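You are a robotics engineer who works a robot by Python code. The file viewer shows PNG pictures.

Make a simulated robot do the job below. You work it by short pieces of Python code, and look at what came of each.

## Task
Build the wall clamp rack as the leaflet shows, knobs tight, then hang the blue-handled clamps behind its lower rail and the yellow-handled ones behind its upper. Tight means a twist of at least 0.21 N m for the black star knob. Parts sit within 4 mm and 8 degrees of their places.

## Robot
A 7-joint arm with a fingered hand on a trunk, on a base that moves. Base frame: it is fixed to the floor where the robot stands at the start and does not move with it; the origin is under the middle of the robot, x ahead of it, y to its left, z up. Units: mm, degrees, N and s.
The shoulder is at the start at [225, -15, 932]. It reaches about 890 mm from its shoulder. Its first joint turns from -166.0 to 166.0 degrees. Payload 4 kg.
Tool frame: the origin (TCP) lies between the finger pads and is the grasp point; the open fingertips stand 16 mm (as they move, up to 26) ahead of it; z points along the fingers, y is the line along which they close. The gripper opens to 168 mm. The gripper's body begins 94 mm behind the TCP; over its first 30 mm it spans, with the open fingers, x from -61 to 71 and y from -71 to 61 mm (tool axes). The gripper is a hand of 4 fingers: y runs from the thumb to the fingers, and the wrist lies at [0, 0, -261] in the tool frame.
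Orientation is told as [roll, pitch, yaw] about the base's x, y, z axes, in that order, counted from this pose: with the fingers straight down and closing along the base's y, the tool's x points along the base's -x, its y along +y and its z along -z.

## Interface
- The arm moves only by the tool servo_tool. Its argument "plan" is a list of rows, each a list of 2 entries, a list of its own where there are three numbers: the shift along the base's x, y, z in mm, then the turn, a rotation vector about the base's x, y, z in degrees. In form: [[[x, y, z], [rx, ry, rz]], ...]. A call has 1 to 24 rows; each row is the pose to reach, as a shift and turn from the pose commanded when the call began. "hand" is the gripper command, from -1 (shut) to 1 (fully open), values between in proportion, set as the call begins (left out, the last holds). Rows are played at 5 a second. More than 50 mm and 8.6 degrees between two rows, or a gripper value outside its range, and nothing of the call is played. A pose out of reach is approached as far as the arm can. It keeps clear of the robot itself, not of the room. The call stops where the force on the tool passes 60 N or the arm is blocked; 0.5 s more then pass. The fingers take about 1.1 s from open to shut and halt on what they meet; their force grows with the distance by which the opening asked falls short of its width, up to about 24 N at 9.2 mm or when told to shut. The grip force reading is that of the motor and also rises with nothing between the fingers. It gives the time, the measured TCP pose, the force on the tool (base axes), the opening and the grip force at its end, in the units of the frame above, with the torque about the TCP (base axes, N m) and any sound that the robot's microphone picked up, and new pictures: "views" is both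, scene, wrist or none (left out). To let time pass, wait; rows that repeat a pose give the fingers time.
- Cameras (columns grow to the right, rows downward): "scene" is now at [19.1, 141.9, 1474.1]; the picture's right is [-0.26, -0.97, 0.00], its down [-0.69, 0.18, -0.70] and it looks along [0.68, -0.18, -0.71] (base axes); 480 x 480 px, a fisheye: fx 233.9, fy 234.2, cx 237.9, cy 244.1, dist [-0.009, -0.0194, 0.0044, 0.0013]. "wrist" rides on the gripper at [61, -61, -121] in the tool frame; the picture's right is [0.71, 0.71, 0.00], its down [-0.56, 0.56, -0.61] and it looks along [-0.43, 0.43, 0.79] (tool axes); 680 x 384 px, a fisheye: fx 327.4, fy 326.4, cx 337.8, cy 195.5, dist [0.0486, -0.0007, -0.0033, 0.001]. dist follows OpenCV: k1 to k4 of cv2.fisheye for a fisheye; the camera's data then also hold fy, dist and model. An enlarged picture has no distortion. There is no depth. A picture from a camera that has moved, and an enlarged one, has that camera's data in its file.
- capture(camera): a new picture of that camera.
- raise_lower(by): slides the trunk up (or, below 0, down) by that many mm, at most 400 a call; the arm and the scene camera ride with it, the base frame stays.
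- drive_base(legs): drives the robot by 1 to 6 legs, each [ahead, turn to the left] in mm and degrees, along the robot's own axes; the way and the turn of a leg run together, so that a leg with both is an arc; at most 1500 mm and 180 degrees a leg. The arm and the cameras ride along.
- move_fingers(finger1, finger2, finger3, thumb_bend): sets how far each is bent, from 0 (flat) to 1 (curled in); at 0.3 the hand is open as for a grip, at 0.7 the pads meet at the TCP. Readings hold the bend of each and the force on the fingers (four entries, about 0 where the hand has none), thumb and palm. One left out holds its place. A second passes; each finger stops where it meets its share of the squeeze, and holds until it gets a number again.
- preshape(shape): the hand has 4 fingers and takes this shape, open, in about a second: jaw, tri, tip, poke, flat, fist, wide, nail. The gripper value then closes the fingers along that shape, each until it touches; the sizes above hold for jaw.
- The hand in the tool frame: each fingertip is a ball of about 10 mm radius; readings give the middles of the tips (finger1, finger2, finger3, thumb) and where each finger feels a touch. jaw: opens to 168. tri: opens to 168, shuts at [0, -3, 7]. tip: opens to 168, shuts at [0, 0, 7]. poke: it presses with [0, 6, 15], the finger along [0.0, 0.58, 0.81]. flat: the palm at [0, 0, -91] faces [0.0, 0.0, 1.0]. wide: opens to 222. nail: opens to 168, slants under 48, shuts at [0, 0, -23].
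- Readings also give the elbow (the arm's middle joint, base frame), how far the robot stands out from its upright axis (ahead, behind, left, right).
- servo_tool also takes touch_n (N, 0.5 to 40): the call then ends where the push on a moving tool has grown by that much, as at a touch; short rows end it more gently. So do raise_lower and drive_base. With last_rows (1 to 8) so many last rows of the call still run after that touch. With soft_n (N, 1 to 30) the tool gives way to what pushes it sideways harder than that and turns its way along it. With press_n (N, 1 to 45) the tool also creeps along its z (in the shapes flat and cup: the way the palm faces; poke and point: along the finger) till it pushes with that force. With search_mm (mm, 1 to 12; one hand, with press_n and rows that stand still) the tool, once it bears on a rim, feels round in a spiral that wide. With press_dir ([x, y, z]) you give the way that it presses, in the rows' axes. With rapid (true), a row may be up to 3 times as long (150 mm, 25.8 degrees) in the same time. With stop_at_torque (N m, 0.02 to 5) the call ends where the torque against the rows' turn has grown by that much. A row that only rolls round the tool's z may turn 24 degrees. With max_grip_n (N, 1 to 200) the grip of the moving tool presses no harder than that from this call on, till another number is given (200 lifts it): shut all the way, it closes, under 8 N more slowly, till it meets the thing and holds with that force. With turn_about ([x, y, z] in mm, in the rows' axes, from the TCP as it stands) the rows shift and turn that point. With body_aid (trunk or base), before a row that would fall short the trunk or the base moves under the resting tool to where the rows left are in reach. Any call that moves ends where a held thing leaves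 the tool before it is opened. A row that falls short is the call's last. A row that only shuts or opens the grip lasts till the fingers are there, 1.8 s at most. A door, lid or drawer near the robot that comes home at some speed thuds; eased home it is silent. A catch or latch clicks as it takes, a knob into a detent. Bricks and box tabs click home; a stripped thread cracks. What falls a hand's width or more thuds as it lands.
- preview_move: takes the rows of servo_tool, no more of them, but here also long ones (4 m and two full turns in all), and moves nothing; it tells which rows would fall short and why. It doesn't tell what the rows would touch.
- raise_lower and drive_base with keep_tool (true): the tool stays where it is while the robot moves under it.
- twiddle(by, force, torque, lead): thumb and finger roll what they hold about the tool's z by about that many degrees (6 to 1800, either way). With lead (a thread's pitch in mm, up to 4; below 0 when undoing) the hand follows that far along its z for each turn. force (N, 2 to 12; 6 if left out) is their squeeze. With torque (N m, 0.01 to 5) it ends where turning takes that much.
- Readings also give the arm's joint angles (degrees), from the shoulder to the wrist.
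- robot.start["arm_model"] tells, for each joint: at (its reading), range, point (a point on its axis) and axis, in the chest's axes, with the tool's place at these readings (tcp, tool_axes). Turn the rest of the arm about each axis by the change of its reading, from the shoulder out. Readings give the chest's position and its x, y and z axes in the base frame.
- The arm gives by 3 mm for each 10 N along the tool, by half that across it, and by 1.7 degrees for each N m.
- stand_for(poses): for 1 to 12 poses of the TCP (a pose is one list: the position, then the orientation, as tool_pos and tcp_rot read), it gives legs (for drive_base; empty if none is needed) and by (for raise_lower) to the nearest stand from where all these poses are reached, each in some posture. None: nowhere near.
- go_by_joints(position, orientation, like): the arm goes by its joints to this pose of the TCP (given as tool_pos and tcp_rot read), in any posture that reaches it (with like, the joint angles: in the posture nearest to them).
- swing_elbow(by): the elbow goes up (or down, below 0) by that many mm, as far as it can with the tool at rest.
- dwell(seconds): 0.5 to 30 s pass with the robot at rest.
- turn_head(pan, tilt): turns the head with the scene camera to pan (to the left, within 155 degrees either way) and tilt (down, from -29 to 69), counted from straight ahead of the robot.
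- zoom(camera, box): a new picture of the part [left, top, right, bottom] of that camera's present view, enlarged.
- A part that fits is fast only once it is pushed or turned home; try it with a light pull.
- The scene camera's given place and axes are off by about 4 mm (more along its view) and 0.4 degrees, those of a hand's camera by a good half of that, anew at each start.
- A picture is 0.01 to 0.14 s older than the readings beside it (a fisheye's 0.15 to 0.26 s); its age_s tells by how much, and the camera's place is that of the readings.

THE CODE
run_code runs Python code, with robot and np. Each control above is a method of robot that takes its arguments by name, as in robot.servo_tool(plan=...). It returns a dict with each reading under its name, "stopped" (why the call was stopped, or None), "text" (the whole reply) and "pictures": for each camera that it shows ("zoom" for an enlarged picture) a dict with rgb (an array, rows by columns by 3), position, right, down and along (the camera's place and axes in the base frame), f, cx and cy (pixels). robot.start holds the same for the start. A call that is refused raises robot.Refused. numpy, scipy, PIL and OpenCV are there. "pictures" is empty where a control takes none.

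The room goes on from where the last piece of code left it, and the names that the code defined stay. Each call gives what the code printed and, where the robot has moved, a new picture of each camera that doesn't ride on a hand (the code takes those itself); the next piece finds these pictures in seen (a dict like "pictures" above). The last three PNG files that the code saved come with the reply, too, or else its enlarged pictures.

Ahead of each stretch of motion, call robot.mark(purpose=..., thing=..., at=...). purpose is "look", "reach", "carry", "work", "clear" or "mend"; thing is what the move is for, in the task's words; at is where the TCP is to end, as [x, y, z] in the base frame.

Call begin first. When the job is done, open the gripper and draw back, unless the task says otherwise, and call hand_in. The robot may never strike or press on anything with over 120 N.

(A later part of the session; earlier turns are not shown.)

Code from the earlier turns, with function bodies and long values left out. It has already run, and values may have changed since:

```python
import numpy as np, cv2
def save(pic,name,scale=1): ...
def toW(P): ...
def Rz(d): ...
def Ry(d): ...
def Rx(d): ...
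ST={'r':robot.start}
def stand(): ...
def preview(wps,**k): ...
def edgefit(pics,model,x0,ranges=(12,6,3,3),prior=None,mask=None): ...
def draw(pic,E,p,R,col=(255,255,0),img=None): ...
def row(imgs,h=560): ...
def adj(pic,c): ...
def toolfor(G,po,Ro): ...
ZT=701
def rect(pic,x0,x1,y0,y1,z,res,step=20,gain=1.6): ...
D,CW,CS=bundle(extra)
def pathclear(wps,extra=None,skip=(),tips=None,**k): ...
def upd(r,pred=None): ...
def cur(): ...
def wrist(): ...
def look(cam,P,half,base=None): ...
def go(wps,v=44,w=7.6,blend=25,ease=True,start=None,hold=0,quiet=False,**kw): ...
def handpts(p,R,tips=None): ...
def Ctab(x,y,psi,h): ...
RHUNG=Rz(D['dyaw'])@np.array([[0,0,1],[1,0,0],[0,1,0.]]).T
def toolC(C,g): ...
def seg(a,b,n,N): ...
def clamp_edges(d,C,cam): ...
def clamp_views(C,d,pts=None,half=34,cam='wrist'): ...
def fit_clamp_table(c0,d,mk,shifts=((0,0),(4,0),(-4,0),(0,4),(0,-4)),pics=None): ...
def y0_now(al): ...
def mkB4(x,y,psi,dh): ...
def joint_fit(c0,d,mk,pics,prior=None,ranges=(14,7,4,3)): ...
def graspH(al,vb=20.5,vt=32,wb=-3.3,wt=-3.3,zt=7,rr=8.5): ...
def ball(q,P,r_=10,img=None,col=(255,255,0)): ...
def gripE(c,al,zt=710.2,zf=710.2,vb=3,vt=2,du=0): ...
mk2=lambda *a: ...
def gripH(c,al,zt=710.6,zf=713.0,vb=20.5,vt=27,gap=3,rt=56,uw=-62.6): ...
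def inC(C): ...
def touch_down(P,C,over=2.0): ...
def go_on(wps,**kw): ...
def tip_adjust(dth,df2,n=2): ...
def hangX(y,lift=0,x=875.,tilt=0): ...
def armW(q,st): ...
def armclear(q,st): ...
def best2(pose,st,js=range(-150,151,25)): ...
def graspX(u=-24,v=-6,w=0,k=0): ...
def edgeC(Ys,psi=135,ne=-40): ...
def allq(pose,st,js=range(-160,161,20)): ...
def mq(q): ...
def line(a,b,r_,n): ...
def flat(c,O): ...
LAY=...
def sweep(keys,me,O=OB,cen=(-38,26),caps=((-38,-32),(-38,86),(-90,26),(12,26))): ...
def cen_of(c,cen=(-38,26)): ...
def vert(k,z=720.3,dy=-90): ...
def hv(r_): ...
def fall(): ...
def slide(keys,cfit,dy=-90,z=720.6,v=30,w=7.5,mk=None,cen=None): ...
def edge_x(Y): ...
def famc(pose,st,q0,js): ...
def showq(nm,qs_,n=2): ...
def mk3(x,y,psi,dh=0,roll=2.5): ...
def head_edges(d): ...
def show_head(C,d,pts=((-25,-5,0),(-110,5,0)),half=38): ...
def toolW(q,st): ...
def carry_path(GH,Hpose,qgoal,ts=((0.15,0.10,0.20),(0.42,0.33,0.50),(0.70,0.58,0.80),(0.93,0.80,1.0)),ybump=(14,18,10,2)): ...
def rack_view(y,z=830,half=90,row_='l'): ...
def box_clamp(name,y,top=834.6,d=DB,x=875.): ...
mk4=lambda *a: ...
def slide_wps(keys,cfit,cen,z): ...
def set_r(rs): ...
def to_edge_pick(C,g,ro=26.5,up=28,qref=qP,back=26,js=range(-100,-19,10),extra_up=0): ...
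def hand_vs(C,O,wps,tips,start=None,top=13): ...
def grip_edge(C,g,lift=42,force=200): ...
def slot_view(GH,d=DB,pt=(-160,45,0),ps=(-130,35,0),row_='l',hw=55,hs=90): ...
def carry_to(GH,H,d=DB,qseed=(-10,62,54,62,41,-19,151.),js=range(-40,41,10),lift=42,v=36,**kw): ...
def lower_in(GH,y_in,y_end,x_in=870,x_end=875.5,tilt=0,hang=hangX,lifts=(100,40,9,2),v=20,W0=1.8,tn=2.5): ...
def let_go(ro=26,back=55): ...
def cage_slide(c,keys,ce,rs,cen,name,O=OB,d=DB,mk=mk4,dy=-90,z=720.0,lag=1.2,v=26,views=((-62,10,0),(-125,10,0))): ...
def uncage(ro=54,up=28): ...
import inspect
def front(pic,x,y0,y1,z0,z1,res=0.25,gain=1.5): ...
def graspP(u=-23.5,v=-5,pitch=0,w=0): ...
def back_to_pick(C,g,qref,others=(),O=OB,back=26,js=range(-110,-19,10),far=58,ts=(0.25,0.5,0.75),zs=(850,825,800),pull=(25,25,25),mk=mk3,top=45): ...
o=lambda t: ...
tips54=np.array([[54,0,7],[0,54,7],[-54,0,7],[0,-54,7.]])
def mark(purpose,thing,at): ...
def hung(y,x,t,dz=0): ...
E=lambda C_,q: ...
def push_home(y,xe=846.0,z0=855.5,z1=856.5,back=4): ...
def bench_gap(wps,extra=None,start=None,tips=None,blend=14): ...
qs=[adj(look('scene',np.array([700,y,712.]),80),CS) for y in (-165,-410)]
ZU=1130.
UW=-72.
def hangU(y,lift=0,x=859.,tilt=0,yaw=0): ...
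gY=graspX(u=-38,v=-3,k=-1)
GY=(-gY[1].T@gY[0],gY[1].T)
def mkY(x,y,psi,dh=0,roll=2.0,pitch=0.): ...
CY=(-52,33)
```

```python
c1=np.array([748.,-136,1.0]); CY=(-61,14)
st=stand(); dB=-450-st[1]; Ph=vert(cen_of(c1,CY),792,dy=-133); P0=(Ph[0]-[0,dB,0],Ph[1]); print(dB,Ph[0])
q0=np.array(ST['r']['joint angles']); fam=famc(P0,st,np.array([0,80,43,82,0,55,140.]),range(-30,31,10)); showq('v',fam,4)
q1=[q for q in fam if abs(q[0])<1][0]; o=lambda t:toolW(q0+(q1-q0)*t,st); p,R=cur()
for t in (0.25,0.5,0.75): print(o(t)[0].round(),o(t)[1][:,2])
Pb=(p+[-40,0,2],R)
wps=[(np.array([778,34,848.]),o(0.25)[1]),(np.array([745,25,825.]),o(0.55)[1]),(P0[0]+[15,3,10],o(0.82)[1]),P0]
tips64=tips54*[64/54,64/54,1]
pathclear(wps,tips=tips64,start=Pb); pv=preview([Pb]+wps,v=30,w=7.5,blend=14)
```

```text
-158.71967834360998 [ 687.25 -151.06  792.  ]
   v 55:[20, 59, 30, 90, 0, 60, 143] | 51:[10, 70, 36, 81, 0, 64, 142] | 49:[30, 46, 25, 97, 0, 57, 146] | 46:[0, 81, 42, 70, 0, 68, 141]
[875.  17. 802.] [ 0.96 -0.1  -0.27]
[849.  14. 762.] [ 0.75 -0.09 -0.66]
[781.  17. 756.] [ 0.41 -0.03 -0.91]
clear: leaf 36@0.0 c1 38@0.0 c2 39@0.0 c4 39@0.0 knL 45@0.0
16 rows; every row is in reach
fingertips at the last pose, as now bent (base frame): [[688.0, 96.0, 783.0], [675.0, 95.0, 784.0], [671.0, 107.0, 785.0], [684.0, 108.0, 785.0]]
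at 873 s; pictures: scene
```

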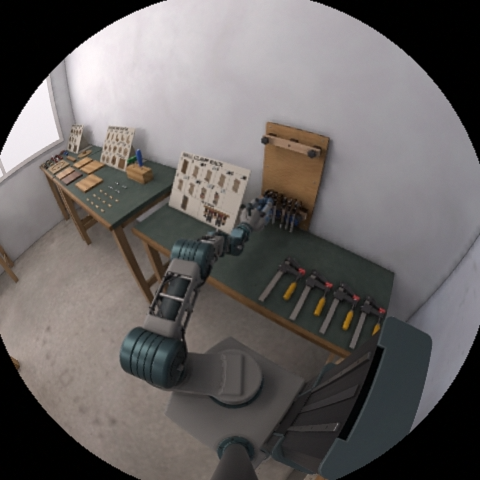

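```python
mark('clear','blue-handled clamp',Pb[0]); r=go_on([Pb],v=18,quiet=True)
mark('reach','yellow-handled clamp',Ph[0]+[0,0,-72]); r=go_on(wps,v=32,w=7.5,blend=14,hand=hv(62),quiet=True); fall(); print(r['joint angles'])
if not r['stopped']:
    r=upd(robot.drive_base(legs=[[float(dB),0]])); fall(); print(stand(),cur()[0])
    save(wrist()['rgb'],'b.png')
    qa=adj(look('wrist',np.array([705,-170,715.]),62),CW); qb=adj(look('wrist',np.array([600,-165,715.]),95),CW)
    save(row([np.clip(q['rgb']*1.5,0,255).astype('u1') for q in (qa,qb)],760),'a.png'); print(toW(qa['position']))
```

```text
t 877.5 tips [[62.0, -0.0, 7.0], [0.0, 62.0, 8.0], [-62.0, 0.0, 8.0], [0.0, -60.0, 7.0]] ff [0.0, 0.1, 0.0, 0.0, 0.0, 0.0] F [-0.2  0.  -0.6] T [0.01, -0.01, 0.01] 
[-5.1, 86.6, 46.6, 61.7, -0.5, 71.7, 141.1]
t 879.1 tips [[62.0, -0.0, 7.0], [0.0, 62.0, 8.0], [-62.0, 0.0, 8.0], [0.0, -60.0, 7.0]] ff [0.1, 0.0, 0.1, 0.1, 0.0, 0.1] F [ 0.3  0.5 -0.4] T [0.03, -0.0, -0.01] 
(np.float64(208.03220481354694), np.float64(-450.66999207892076), 89.89999999999999, np.float64(954.1)) [ 687.7  -152.27  791.8 ]
[ 772.   -148.98  911.85]
at 879 s; pictures: scene, b.png, a.png
```

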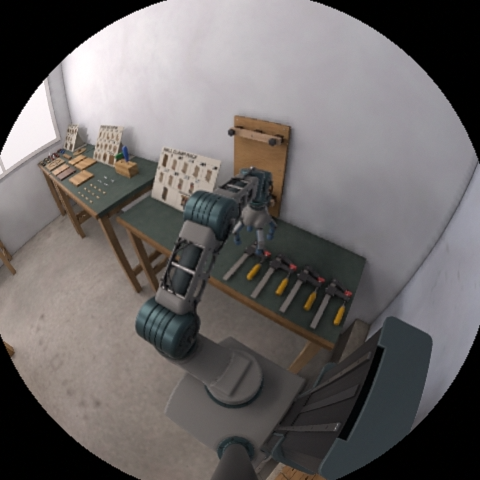

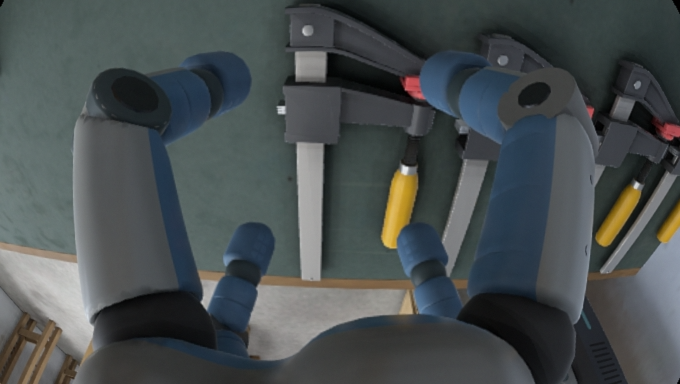

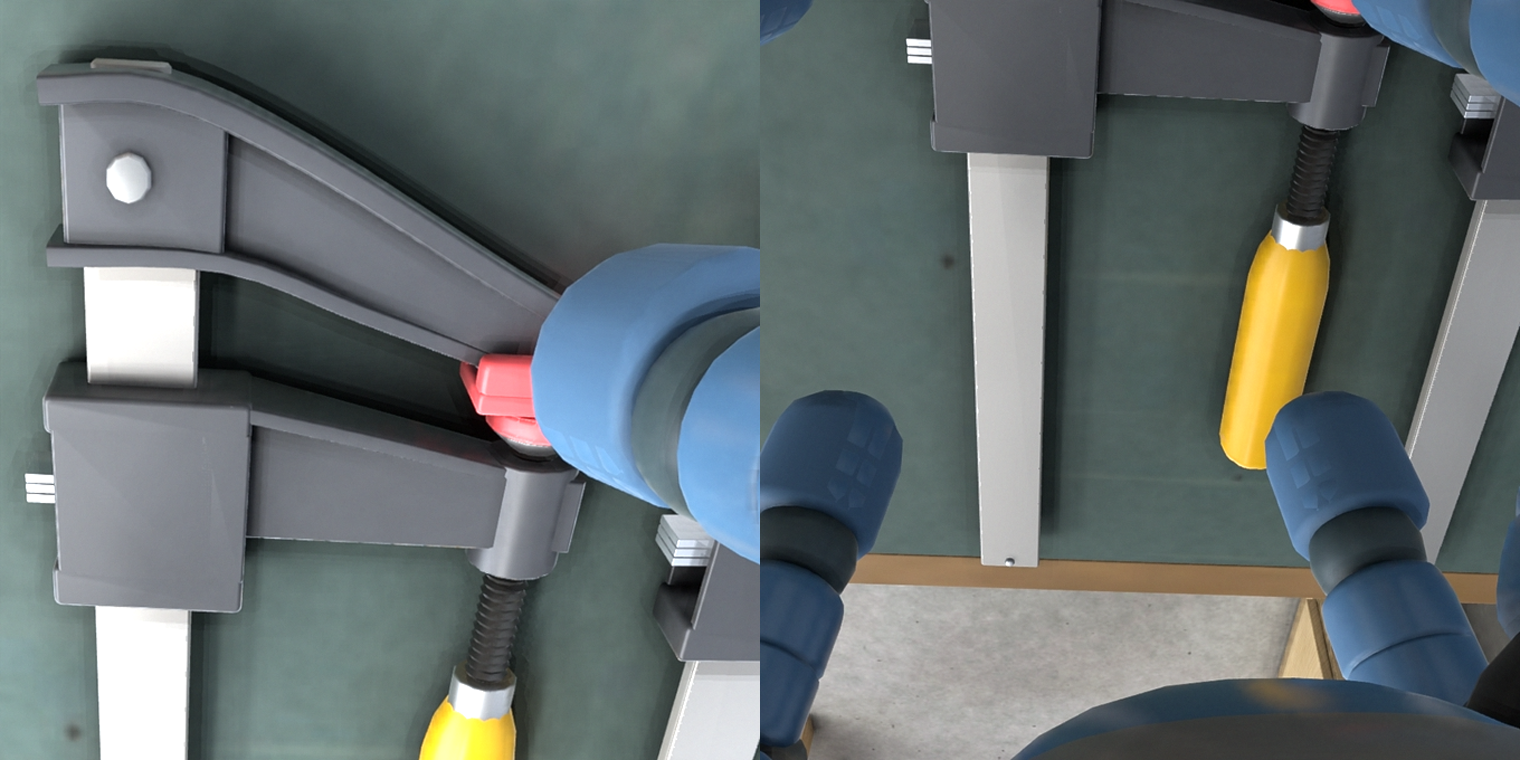

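```python
qsY=qs[0]; qa0,qb0=qa,qb
save(np.hstack([rect(qa,640,770,-235,-105,720,0.17,step=10),rect(qsY,640,770,-235,-105,720,0.17,step=10)]),'a.png')
qs2=adj(look('scene',np.array([570,-165,712.]),90),CS)
save(np.hstack([rect(qb,490,660,-235,-105,713,0.2,step=10),rect(qs2,490,660,-235,-105,713,0.2,step=10)]),'b.png'); print(toW(qs2['position']))
```

```text
[ 110.23 -470.67 1424.5 ]
at 879 s; pictures: a.png, b.png
```

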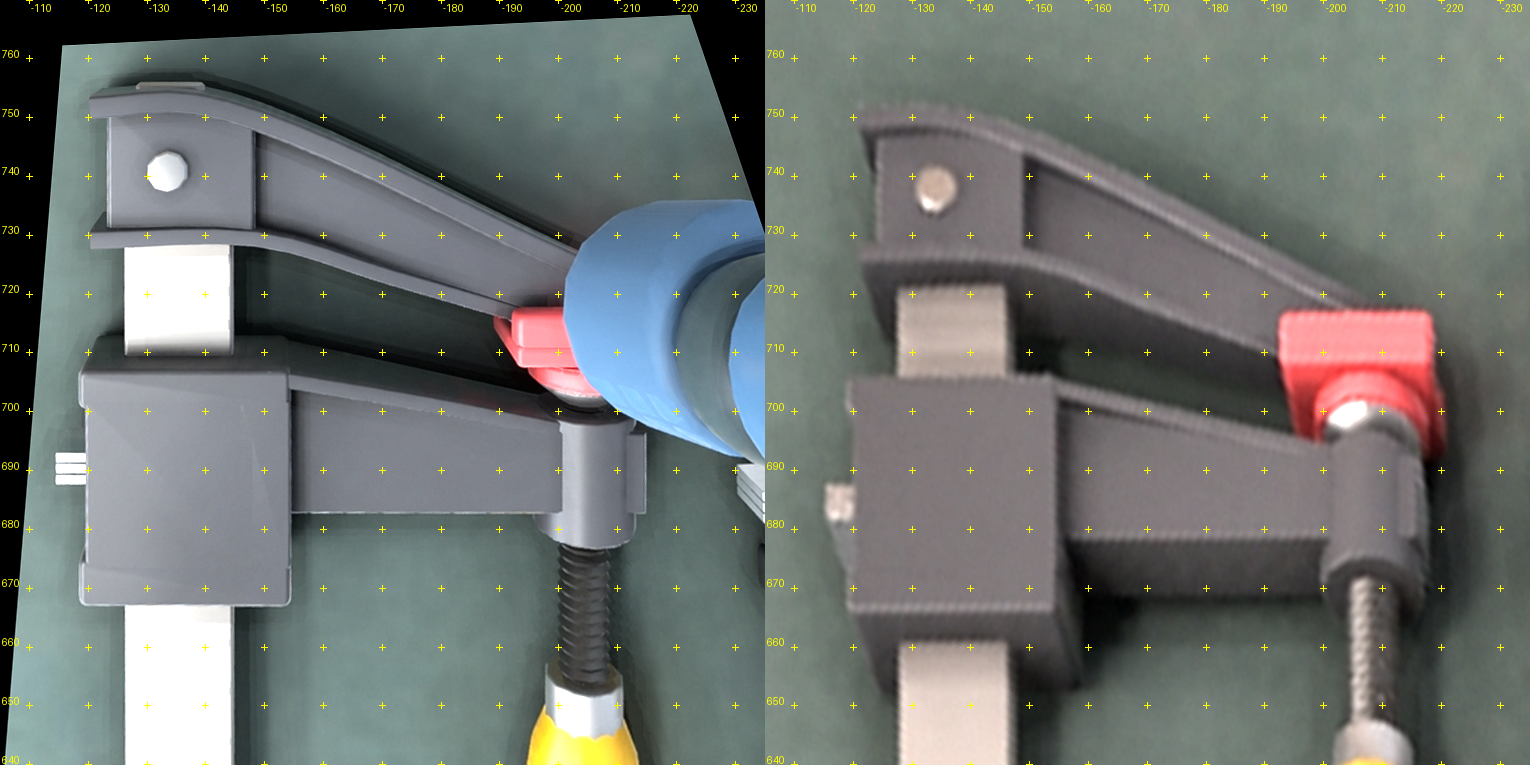

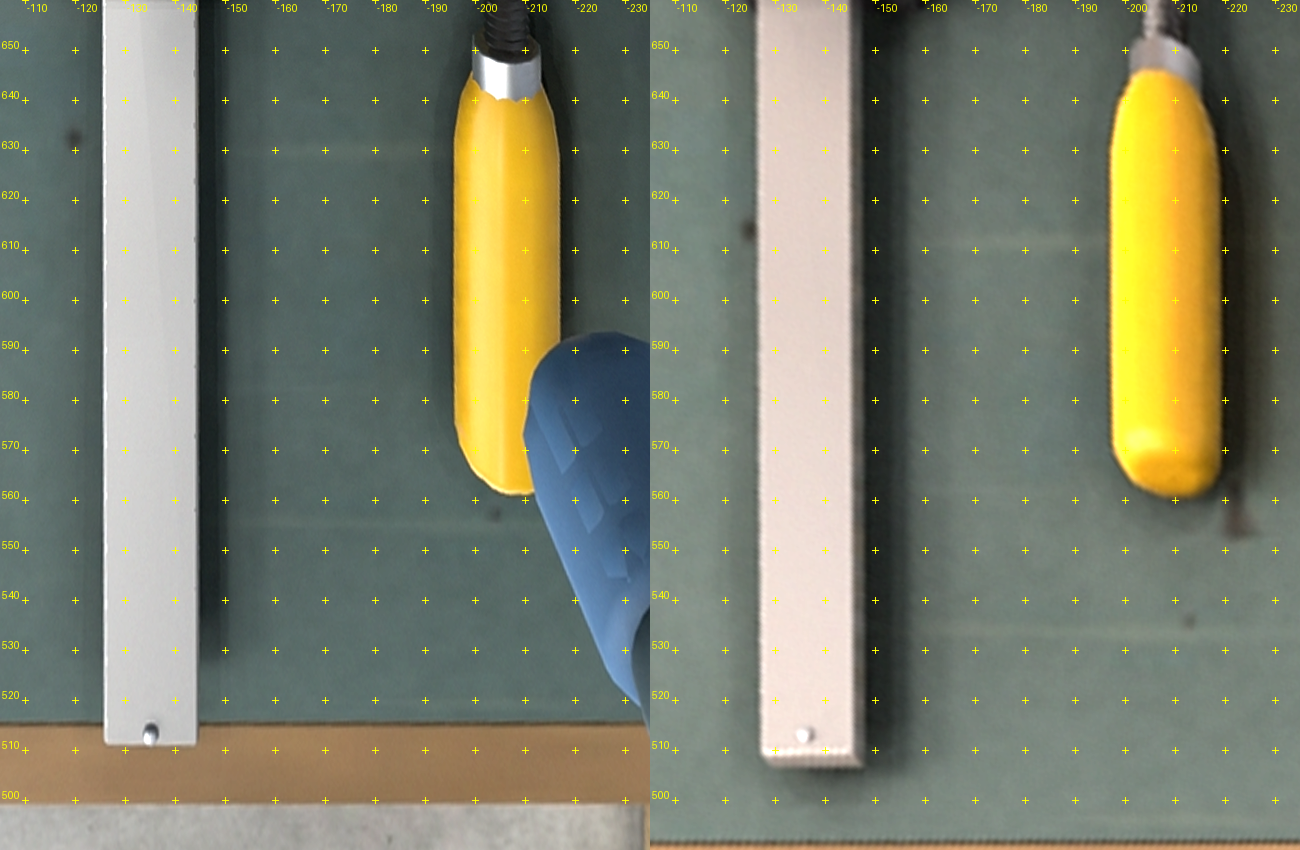

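```python
DY={'L':244.5,'hw':9.6,'ht':2.5,'ub':-88.2,'wb':9.7,'uw':-73.8,'ww':6.3,'v0':24,'v1':58,'vs':71.3,'h0':-130,'h1':-180,'hr':10.5,'parts':[(-88.2,-48.5)],'wh':9.7,'vb':-15.3,'Y':1}
UW=-73.8
_ce=clamp_edges
def clamp_edges(d,C,cam):
    E=_ce(d,C,cam)
    if 'Y' in d:
        c=C[1].T@(cam-C[0]); A=[(0,0,-1),(0,0,1),(0,1,0),(0,-1,0)]; sw=-1 if c[2]<0 else 1
        E.append(seg((-48.5,-7.5,sw*(2.5 if c[0]>-48.5 else 9.7)),(-48.5,7.5,sw*(2.5 if c[0]>-48.5 else 9.7)),14,A))
        E.append(seg((-27.7,-7.5,sw*(8.2 if c[0]>-27.7 else 2.5)),(-27.7,7.5,sw*(8.2 if c[0]>-27.7 else 2.5)),14,A))
        for v in (-9.4,9.4): E.append(seg((-45,v,sw*2.2),(-32,v,sw*2.2),10,A))
    return E
def mkY(x,y,psi,dh=0,roll=0.,pitch=0.):
    p,R=Ctab(x,y,psi,8.9+dh); return p,R@Ry(pitch)@Rx(-roll)
ln=lambda a,b,n,r:[(*(np.array(a,float)+(np.array(b)-np.array(a))*t),r) for t in np.linspace(0,1,n)]
OY=np.array(ln((-10,0),(-235,0),26,10)+ln((-13,-3),(-14,12),3,13)+ln((-16,22),(-36,70),7,10)+ln((-60,-4),(-77,-4),3,14)+ln((-60,8),(-77,8),3,14)+[(-65,-15,6)]+ln((-63,25),(-65,70),6,11)+ln((-43,71),(-43,71),1,14)+ln((-55,71),(-183,71),15,11))
def fitY(c0,cam='wrist',pts=((-55,10,0),(-190,25,0)),halfs=(45,65),sh=((0,0),(2,2),(-2,-2))):
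    C=mkY(*c0); pics=[clamp_views(C,DY,pts=[l],half=h,cam=cam)[0] for l,h in zip(pts,halfs)]
    return fit_clamp_table(np.array(c0,float),DY,mkY,shifts=sh,pics=pics)
cW,im=fitY((755,-134.9,0.1)); save(im,'a.png'); LAY['Y1']=(tuple(cW),OY); ims=[]
for n,c0 in (('Y2',(750,-254,2)),('Y3',(755,-379,0.3)),('Y4',(756,-501,0.3))):
    cS,im=fitY(c0,cam='scene',pts=((-120,25,0),),halfs=(135,),sh=((0,0),(3,3),(-3,-3),(3,-3),(-3,3))); LAY[n]=(tuple(cS),OY); ims.append(im)
save(row(ims,500),'b.png')
```

```text
clamp (array([ 755.42, -135.13,   -0.  ]), 1.0626550701184074, 121)
clamp (array([ 748.97, -254.26,    2.79]), 0.06328616498956263, 238)
clamp (array([ 755.19, -379.19,    0.21]), 0.4298709617414579, 246)
clamp (array([ 755.41, -501.56,    0.19]), 0.43593864338485055, 244)
at 879 s; pictures: a.png, b.png
```

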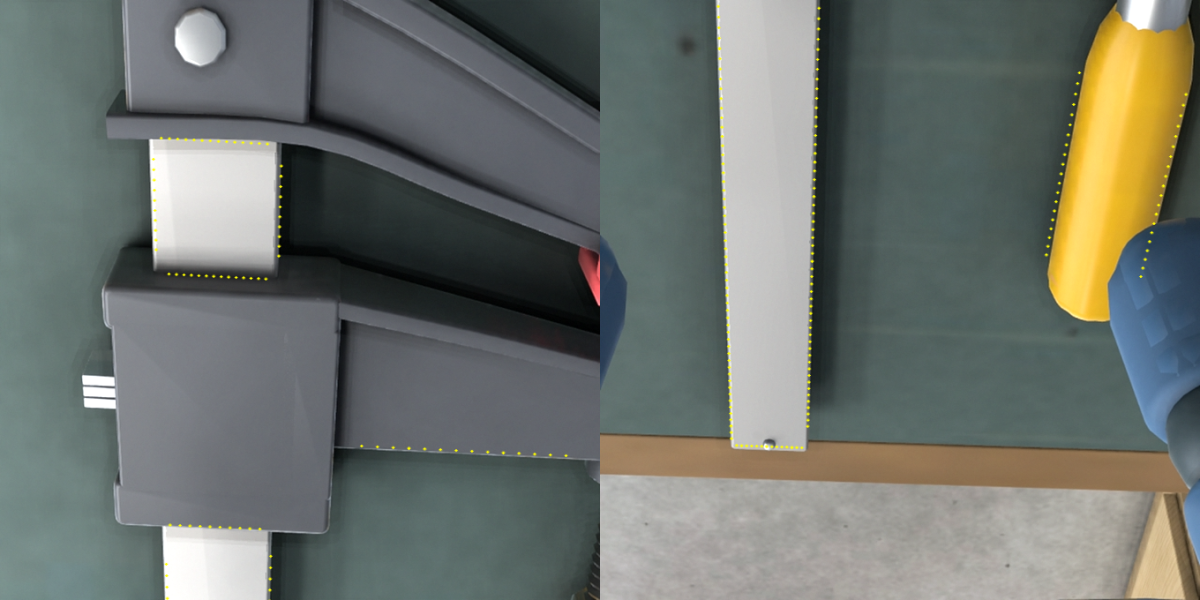

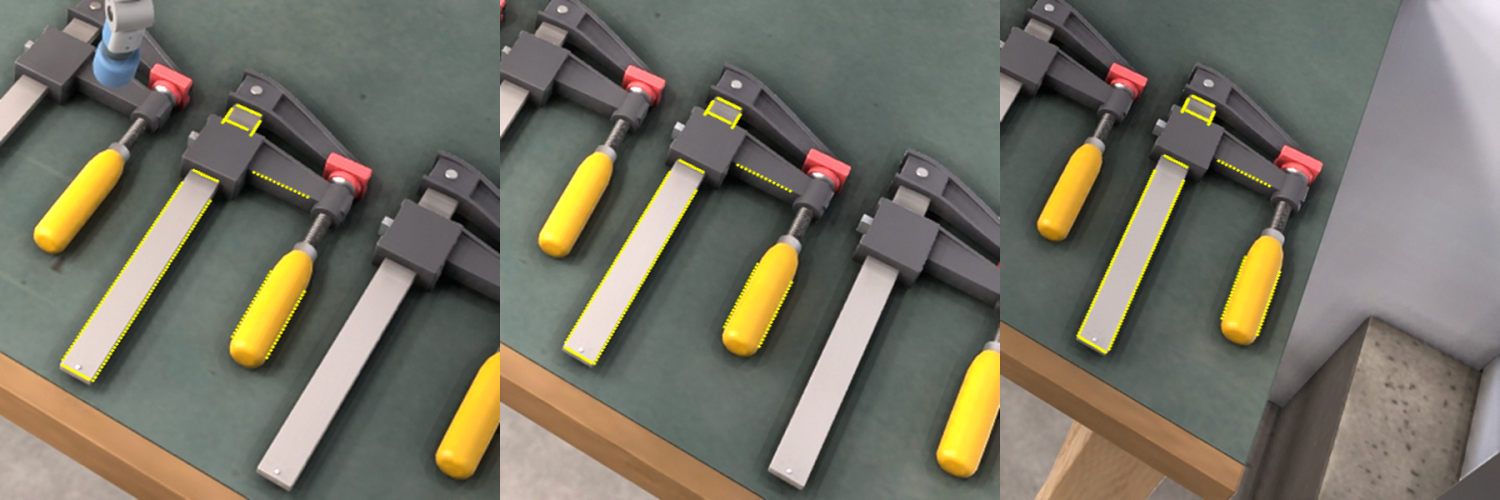

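```python
DY['vs']=71.6
def mkY(x,y,psi,dh=0,roll=1.0,pitch=0.):
    p,R=Ctab(x,y,psi,8.9+dh); return p,R@Ry(pitch)@Rx(-roll)
CY=(-66.6,11.1); RO=(82,34,54,54); RC=(72.5,24.6,44.3,41.8)
capsY=((-13.6,60.5),(-83.3,29.1),(-99,-19),(-38.4,-19))
ceY=np.array([424,100,135.]); keY=cen_of(ceY,CY)
c=np.array([755.2,-135.0,0.1]); k0=cen_of(c,CY); keys=[(672,-62,16),(628,12,60),(548,50,108)]
sweep([k0]+keys+[keY],'Y1',O=OY,cen=CY,caps=capsY)
P=vert(k0,720,dy=-133); mark('reach','yellow-handled clamp',P[0])
r=set_r(RO)
r=go([(P[0]+[0,0,30],P[1]),P],v=20,blend=5,quiet=True,hold=1); print((cur()[0]-P[0]).round(1)); fall()
save(np.clip(wrist()['rgb']*1.5,0,255).astype('u1'),'b.png',scale=2)
```

```text
sweep: Y2 19 Y3 140 Y4 262
[-0.1 -0.5  0.1]
t 881.7 tips [[82.0, -0.0, 7.0], [-0.0, 35.0, 7.0], [-54.0, 0.0, 7.0], [-0.0, -54.0, 6.0]] ff [0.0, 0.1, 0.0, 0.0, 0.0, 0.1] F [-0.3  0.1 -0.2] T [-0.06, 0.04, -0.01]
at 882 s; pictures: scene, b.png
```

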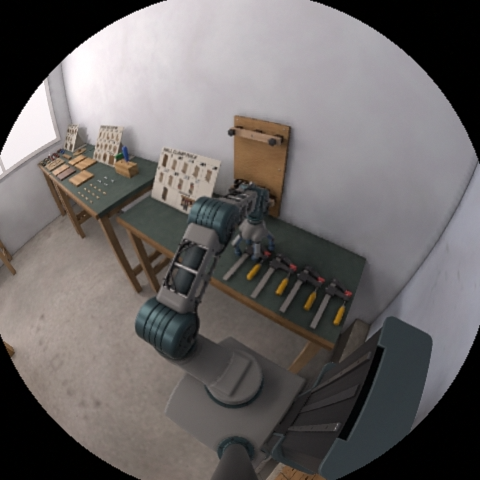

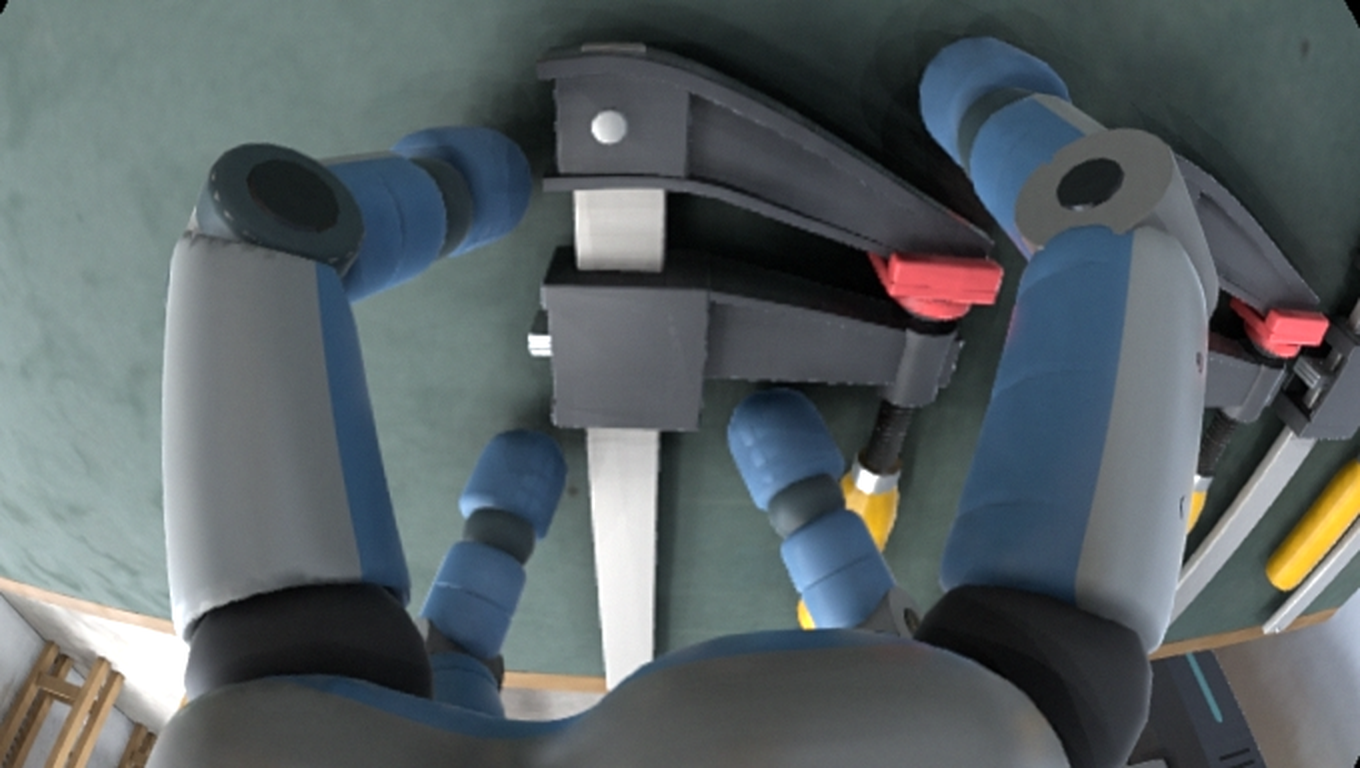

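```python
r=set_r(RC); fall()
save(np.clip(wrist()['rgb']*1.5,0,255).astype('u1'),'b.png',scale=2)
wps=slide_wps(keys+[keY],c,CY,720.3); pathclear(wps,blend=25); pv=preview(wps,v=26,blend=25)
```

```text
t 882.6 tips [[73.0, 0.0, 7.0], [0.0, 25.0, 8.0], [-45.0, -0.0, 7.0], [0.0, -43.0, 7.0]] ff [0.1, 0.0, 0.1, 0.1, 0.1, 0.0] F [-0.3 -0.  -0.1] T [0.0, 0.0, 0.02] 
clear: table 1@1.0 c3 76@0.0 knR 80@0.0 c5 81@0.1 c4 87@0.1
21 rows; every row is in reach
fingertips at the last pose, as now bent (base frame): [[454.0, 200.0, 713.0], [491.0, 132.0, 713.0], [474.0, 83.0, 713.0], [424.0, 120.0, 713.0]]
at 883 s; pictures: scene, b.png
```

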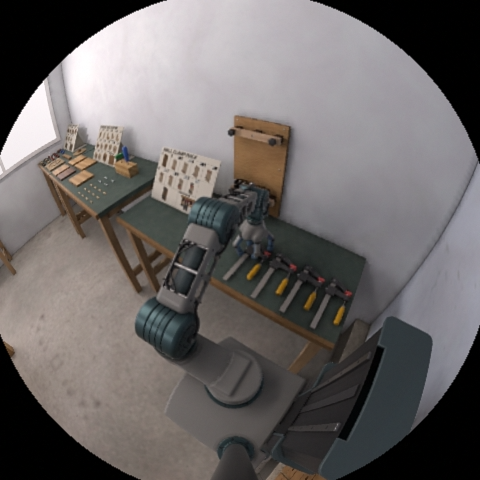

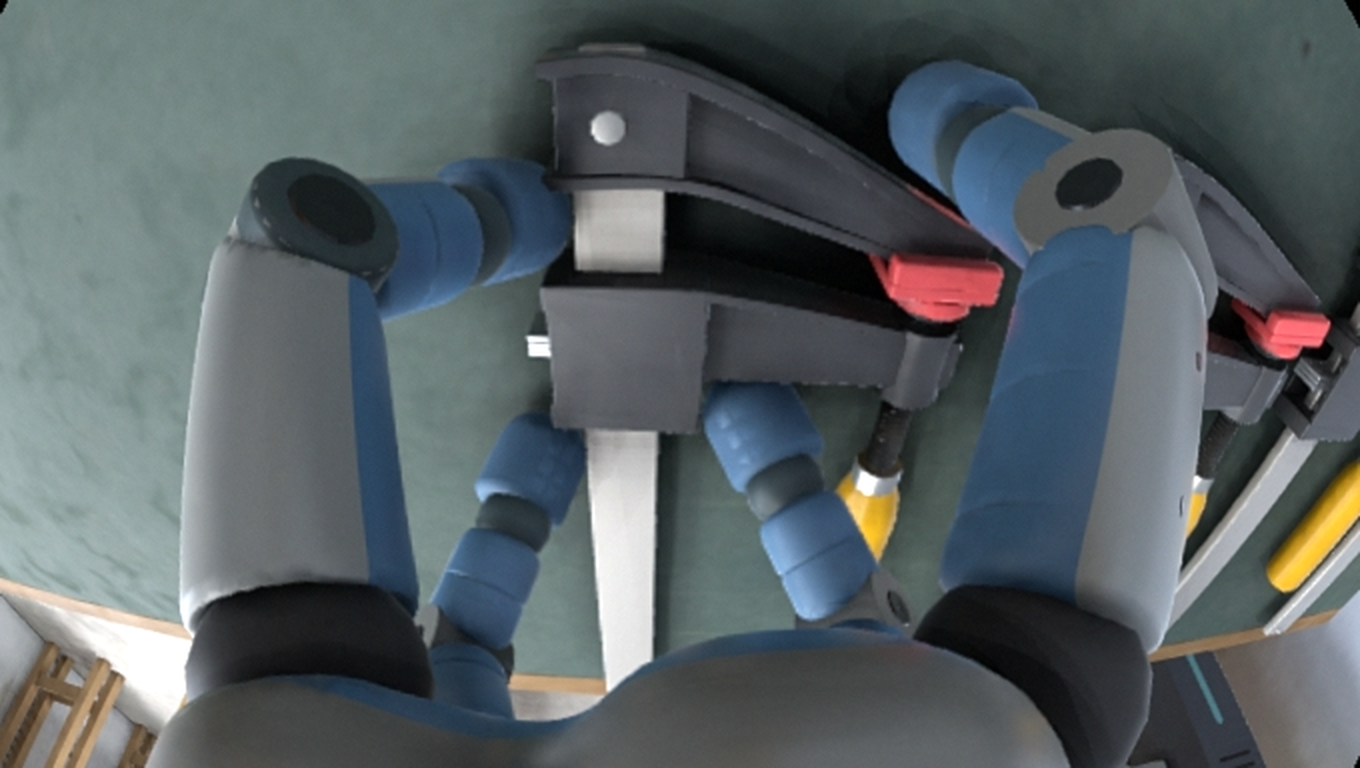

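```python
mark('carry','yellow-handled clamp',wps[-1][0]); r=go(wps,v=26,blend=25,hold=2,quiet=True); fall(); print(r['joint angles'])
cW,im=fitY(ceY,pts=((-60,8,0),(-150,10,0)),halfs=(42,50),sh=((0,0),(3,3),(-3,-3),(3,-3),(-3,3))); save(im,'a.png'); save(np.clip(wrist()['rgb']*1.5,0,255).astype('u1'),'b.png',scale=2)
```

```text
t 887.7 tips [[73.0, 0.0, 7.0], [0.0, 25.0, 8.0], [-43.0, 0.0, 8.0], [0.0, -43.0, 7.0]] ff [0.3, 0.4, 2.0, 0.1, 0.1, 0.1] F [-0.1 -0.9  0.2] T [-0.05, 0.02, -0.05] 
   touch-middle [None, [-4.2, -6.5, 0.4], [4.5, 5.7, -0.5], None]
[-31.5, 80.4, 46.5, 77.3, -0.3, 56.1, 39.2]
clamp (array([423.25, 103.32, 131.61]), 1.4706672638316614, 49)
at 888 s; pictures: scene, a.png, b.png
```

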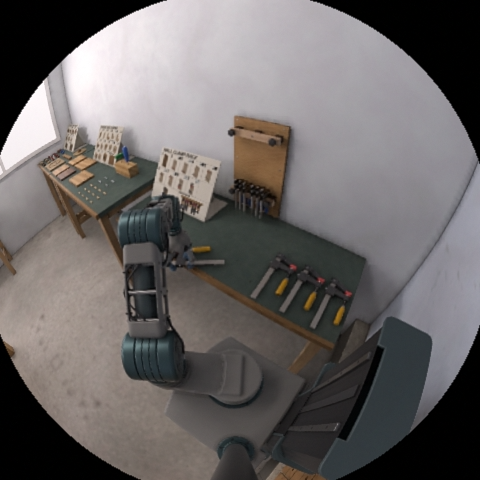

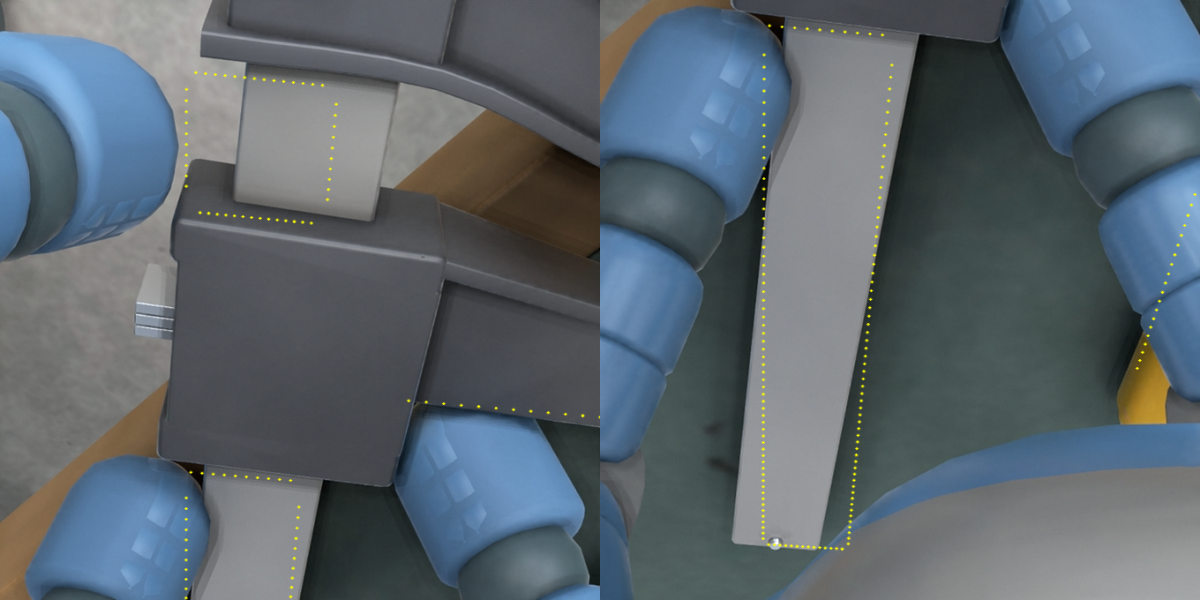

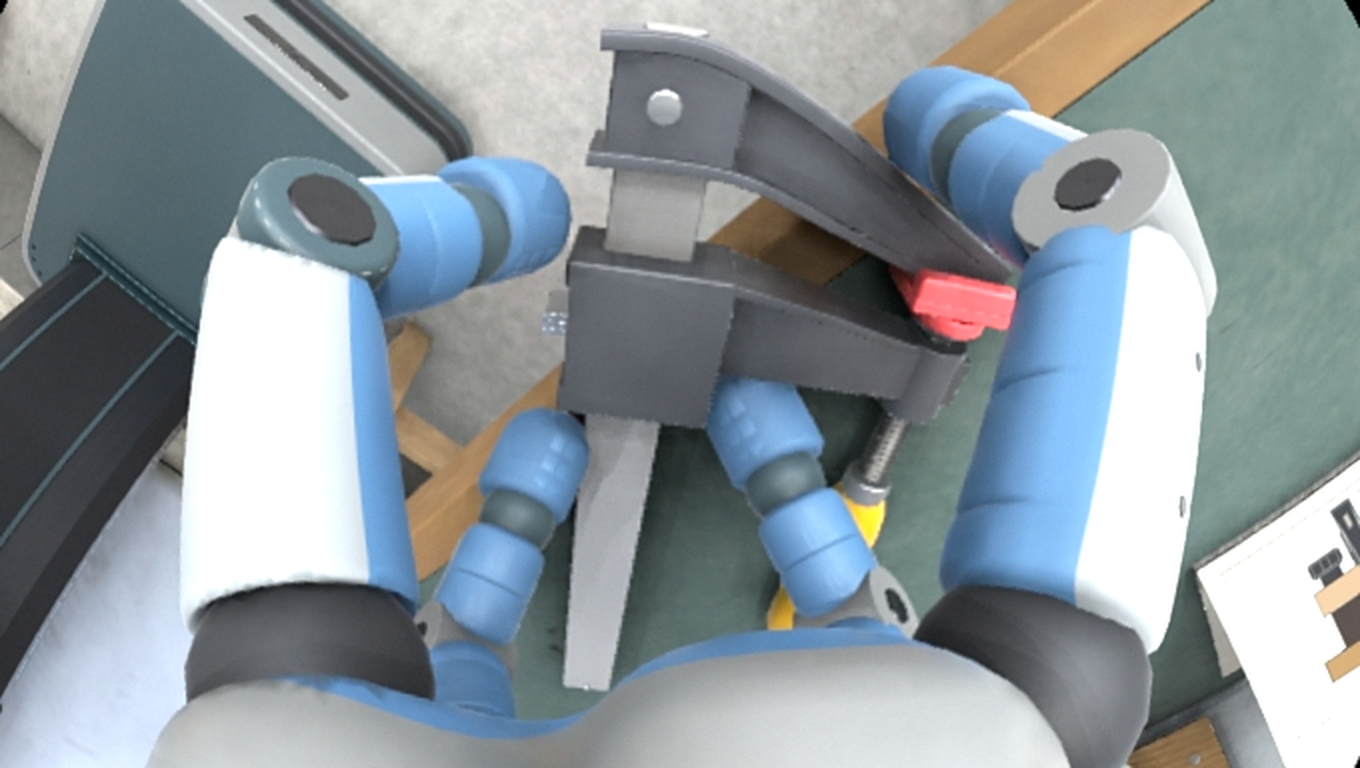

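```python
cW,im=fitY((431,111,127.5),pts=((-60,8,0),(-160,10,0)),halfs=(42,50),sh=((0,0),(2,2),(-2,-2),(2,-2),(-2,2))); save(im,'a.png')
cS,im=fitY(cW,cam='scene',pts=((-170,25,0),),halfs=(100,)); save(im,'b.png')
C=mkY(*cW); gY=graspX(u=-38.6,v=-4.5,k=-1); Pk=toolC(C,gY); tipsY=np.array([[32,0,6],[0,32,6],[-32,0,6],[0,-32,6.]])
P_,rad=handpts(*Pk,tipsY); k=P_[:,2]-rad<700; i=np.argmax(np.where(k,P_[:,0]+rad,0)); print('max X of the low fingers',P_[i],rad[i])
for zc in (954,1050): showq('pick',famc(Pk,(208.,-450.6,89.9,zc),np.array([-66,110,80,100,-30,-92,15.]),range(-100,-19,10)),3)
```

```text
clamp (array([429.56, 110.74, 127.87]), 0.552598106980754, 126)
clamp (array([429.4 , 110.59, 127.88]), 0.021951346859426714, 176)
max X of the low fingers [462.33  58.66 687.16] 10.5
   pick 17:[-60, 107, 77, 108, -37, -97, 8] | 15:[-70, 120, 83, 97, -65, -93, -20] | 12:[-50, 96, 75, 115, -27, -103, 18]
   pick 19:[-60, 108, 99, 84, -42, -95, 3] | 13:[-50, 97, 96, 93, -28, -101, 17] | 7:[-40, 85, 96, 98, -23, -107, 22]
at 888 s; pictures: a.png, b.png
```

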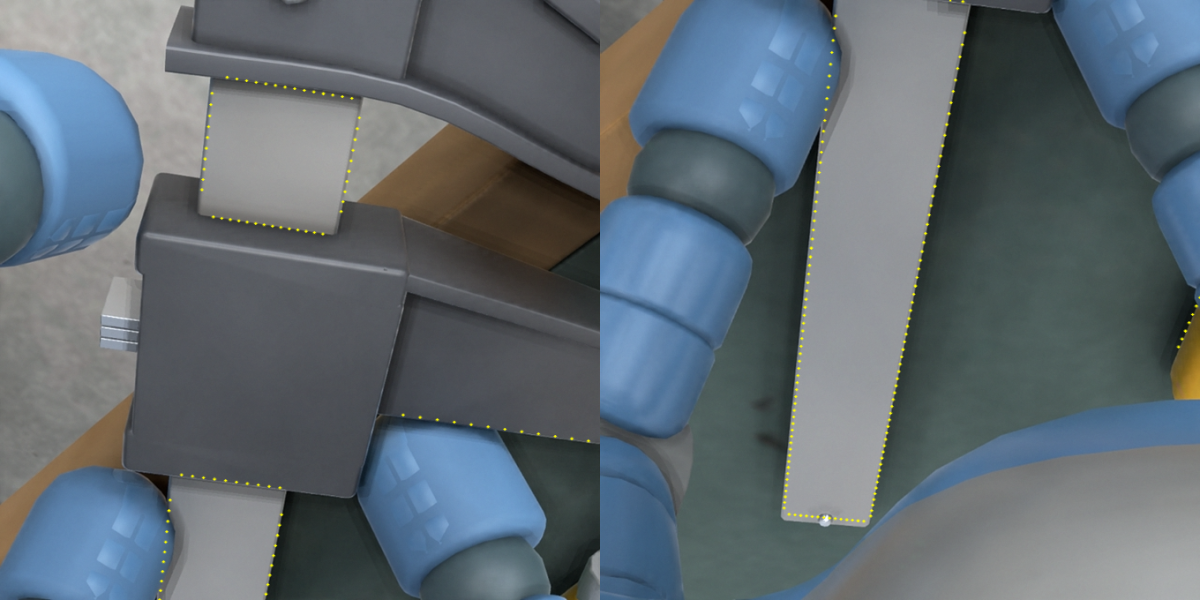

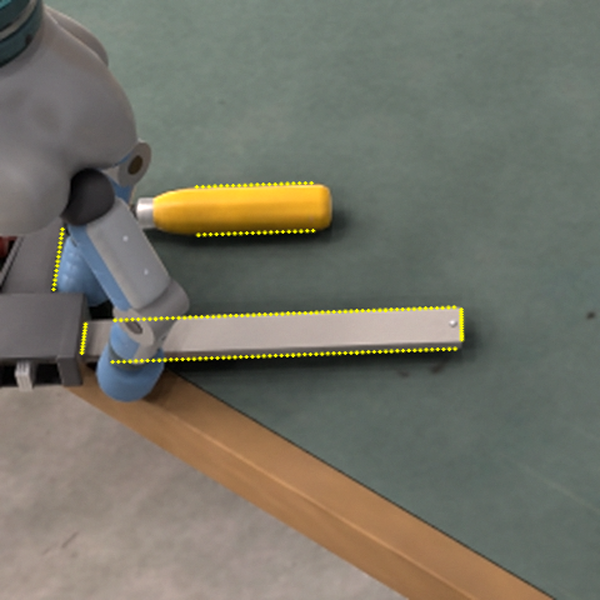

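```python
c=np.array([429.5,110.7,127.9]); LAY['Y1']=(tuple(c),OY); C=mkY(*c); Pk=toolC(C,gY)
p,R=cur(); S0=(p+[0,0,34],R)
wps,q1=to_edge_pick(C,gY,qref=np.array([-60,107,77,108,-37,-97,8.]),back=32); print(q1.round(),mq(q1))
z=Pk[1][:,2]; wps[1]=(wps[1][0]-6*z,wps[1][1]); wps[2]=(wps[2][0]-6*z,wps[2][1])
hand_vs(C,OY,wps,tipsY,start=S0); pv=preview([S0]+wps,v=30,blend=15)
for w in wps: print(w[0],w[1][:,2])
```

```text
[-70. 116.  79. 107. -43. -99.   3.] 15.535603797120515
hand from clamp 15, bench 33
18 rows; would fall short: row 14, 15, 16, 17, 18 (row 14: joint 2, 5 at its end (1 is at the shoulder); short by 10.0 mm and 9.0 degrees; another posture of the arm reaches the last pose; with body_aid the robot looks for a place from which the rows are in reach)
fingertips at the last pose, as now bent (base frame): [[374.0, 152.0, 761.0], [424.0, 104.0, 727.0], [435.0, 96.0, 679.0], [391.0, 138.0, 679.0]]
[427.57  60.28 771.33] [ 0.21  0.54 -0.81]
[392.86  33.26 750.56] [ 0.46  0.83 -0.31]
[392.86  33.26 716.56] [0.79 0.61 0.02]
[418.1   52.91 709.12] [0.79 0.61 0.02]
at 888 s; pictures: scene
```

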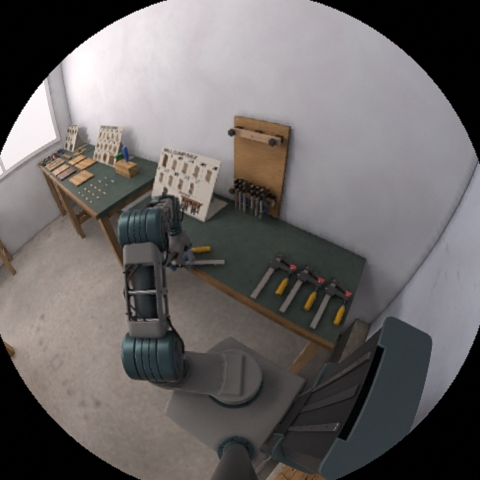

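```python
def Rhp(h,pit,Rl):
    """the level pick orientation Rl, yawed to heading h and pitched down by pit"""
    h0=np.degrees(np.arctan2(Rl[1,2],Rl[0,2])); return Rz(h)@Ry(pit)@Rz(-h0)@Rl
def swing(C,g,h1,h2,h3,back=32,far=60,p1=58,p2=24):
    Pk=toolC(C,g); z=Pk[1][:,2]
    return [(Pk[0]-18*z+[0,0,64],Rhp(h1,p1,Pk[1])),(Pk[0]-far*z+[0,0,42],Rhp(h2,p2,Pk[1])),(Pk[0]-far*z+[0,0,8],Rhp(h3,0,Pk[1])),(Pk[0]-back*z,Pk[1])],Pk
import io,contextlib
def pvq(w,**k):
    with contextlib.redirect_stdout(io.StringIO()): pv=preview(w,**k)
    t=pv['text']; return 'ok' if 'every row' in t else t[t.find('(row'):t.find('degrees')][:90]
for hs in ((45,45,42),(50,50,44),(55,52,45),(60,55,45),(45,42,38),(40,40,38),(50,46,40),(60,48,40)):
    w,_=swing(C,gY,*hs); print(hs,pvq([S0]+w+[Pk],v=34,w=8,blend=15))
```

```text
Traceback (most recent call last):
  File "code381", line 13, in <module>
    w,_=swing(C,gY,*hs); print(hs,pvq([S0]+w+[Pk],v=34,w=8,blend=15))
                                  ~~~^^^^^^^^^^^^^^^^^^^^^^^^^^^^^^^
TypeError: pvq() got multiple values for argument 'w'
at 888 s; pictures: none, as the robot has not moved
```

```python
def pvq(W_,**k):
    with contextlib.redirect_stdout(io.StringIO()): pv=preview(W_,**k)
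    t=pv['text']; return 'ok' if 'every row' in t else t[t.find('would fall'):t.find('degrees')][:130]
for hs in ((45,45,42),(50,50,44),(55,52,45),(60,55,45),(45,42,38),(40,40,38),(50,46,40),(60,48,40)):
    w,_=swing(C,gY,*hs); print(hs,pvq([S0]+w+[Pk],v=34,w=8,blend=15))
```

```text
(45, 45, 42) ok
(50, 50, 44) ok
(55, 52, 45) ok
(60, 55, 45) ok
(45, 42, 38) ok
(40, 40, 38) ok
(50, 46, 40) ok
(60, 48, 40) ok
at 888 s; pictures: scene
```

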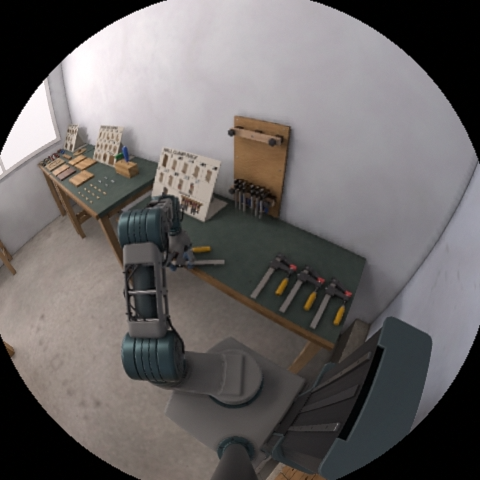

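```python
wps,Pk=swing(C,gY,45,42,39); b=hand_vs(C,OY,wps,tipsY,start=S0); res=pvq([S0]+wps,v=30,w=7.5,blend=15); print(res)
if res=='ok' and b[0]>8:
    mark('clear','yellow-handled clamp',S0[0]); r=set_r((81,32,52,48)); r=go_on([S0],v=15,quiet=True); fall()
    print(pvq(wps,v=30,w=7.5,blend=15))
    mark('reach','yellow-handled clamp',Pk[0]); r=go_on(wps,v=30,w=7.5,blend=15,hand=hv(32),hold=2,quiet=True); fall(); print(r['joint angles'],(cur()[0]-wps[-1][0]).round(1))
    def show_headY(C,pts=((-35,-5,0),(-130,5,0)),half=42):
        qs=clamp_views(C,DY,pts=list(pts),half=half); A_=[(0,0,-1),(0,0,1),(0,1,0),(0,-1,0)]
        J=[seg((u,-14.5,-8.2),(u,-14.5,8.2),8,A_) for u in (-1.5,-27.7)]+[seg((-1.5,-14.5,w_),(-27.7,-14.5,w_),8,A_) for w_ in (-8.2,8.2)]
        return row([draw(k,_ce(DY,C,toW(k['position']))+head_edges(DY)+J,*C,img=np.clip(k['rgb']*1.4,0,255).astype('u1')) for k in qs],680)
    save(show_headY(C),'a.png')
    cS,im=fitY(c,cam='scene',pts=((-120,25,0),),halfs=(135,)); save(im,'b.png')
```

```text
hand from clamp 15, bench 33
ok
t 889.8 tips [[81.0, 0.0, 8.0], [0.0, 32.0, 7.0], [-52.0, 1.0, 7.0], [1.0, -49.0, 7.0]] ff [0.1, 0.0, 0.0, 0.0, 0.0, 0.0] F [-0.3  0.1 -0.1] T [-0.0, -0.02, 0.02] 
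ok
t 893.3 tips [[31.0, -0.0, 7.0], [0.0, 32.0, 7.0], [-32.0, 1.0, 8.0], [-0.0, -32.0, 7.0]] ff [0.0, 0.1, 0.1, 0.1, 0.1, 0.0] F [-0.1  0.4 -0.2] T [-0.01, -0.03, 0.0] 
[-99.3, 116.2, 89.6, 78.5, 74.9, -53.8, 115.8] [1.  0.2 0.7]
clamp (array([429.58, 111.03, 128.04]), 0.051397745088680405, 240)
at 893 s; pictures: scene, a.png, b.png
```

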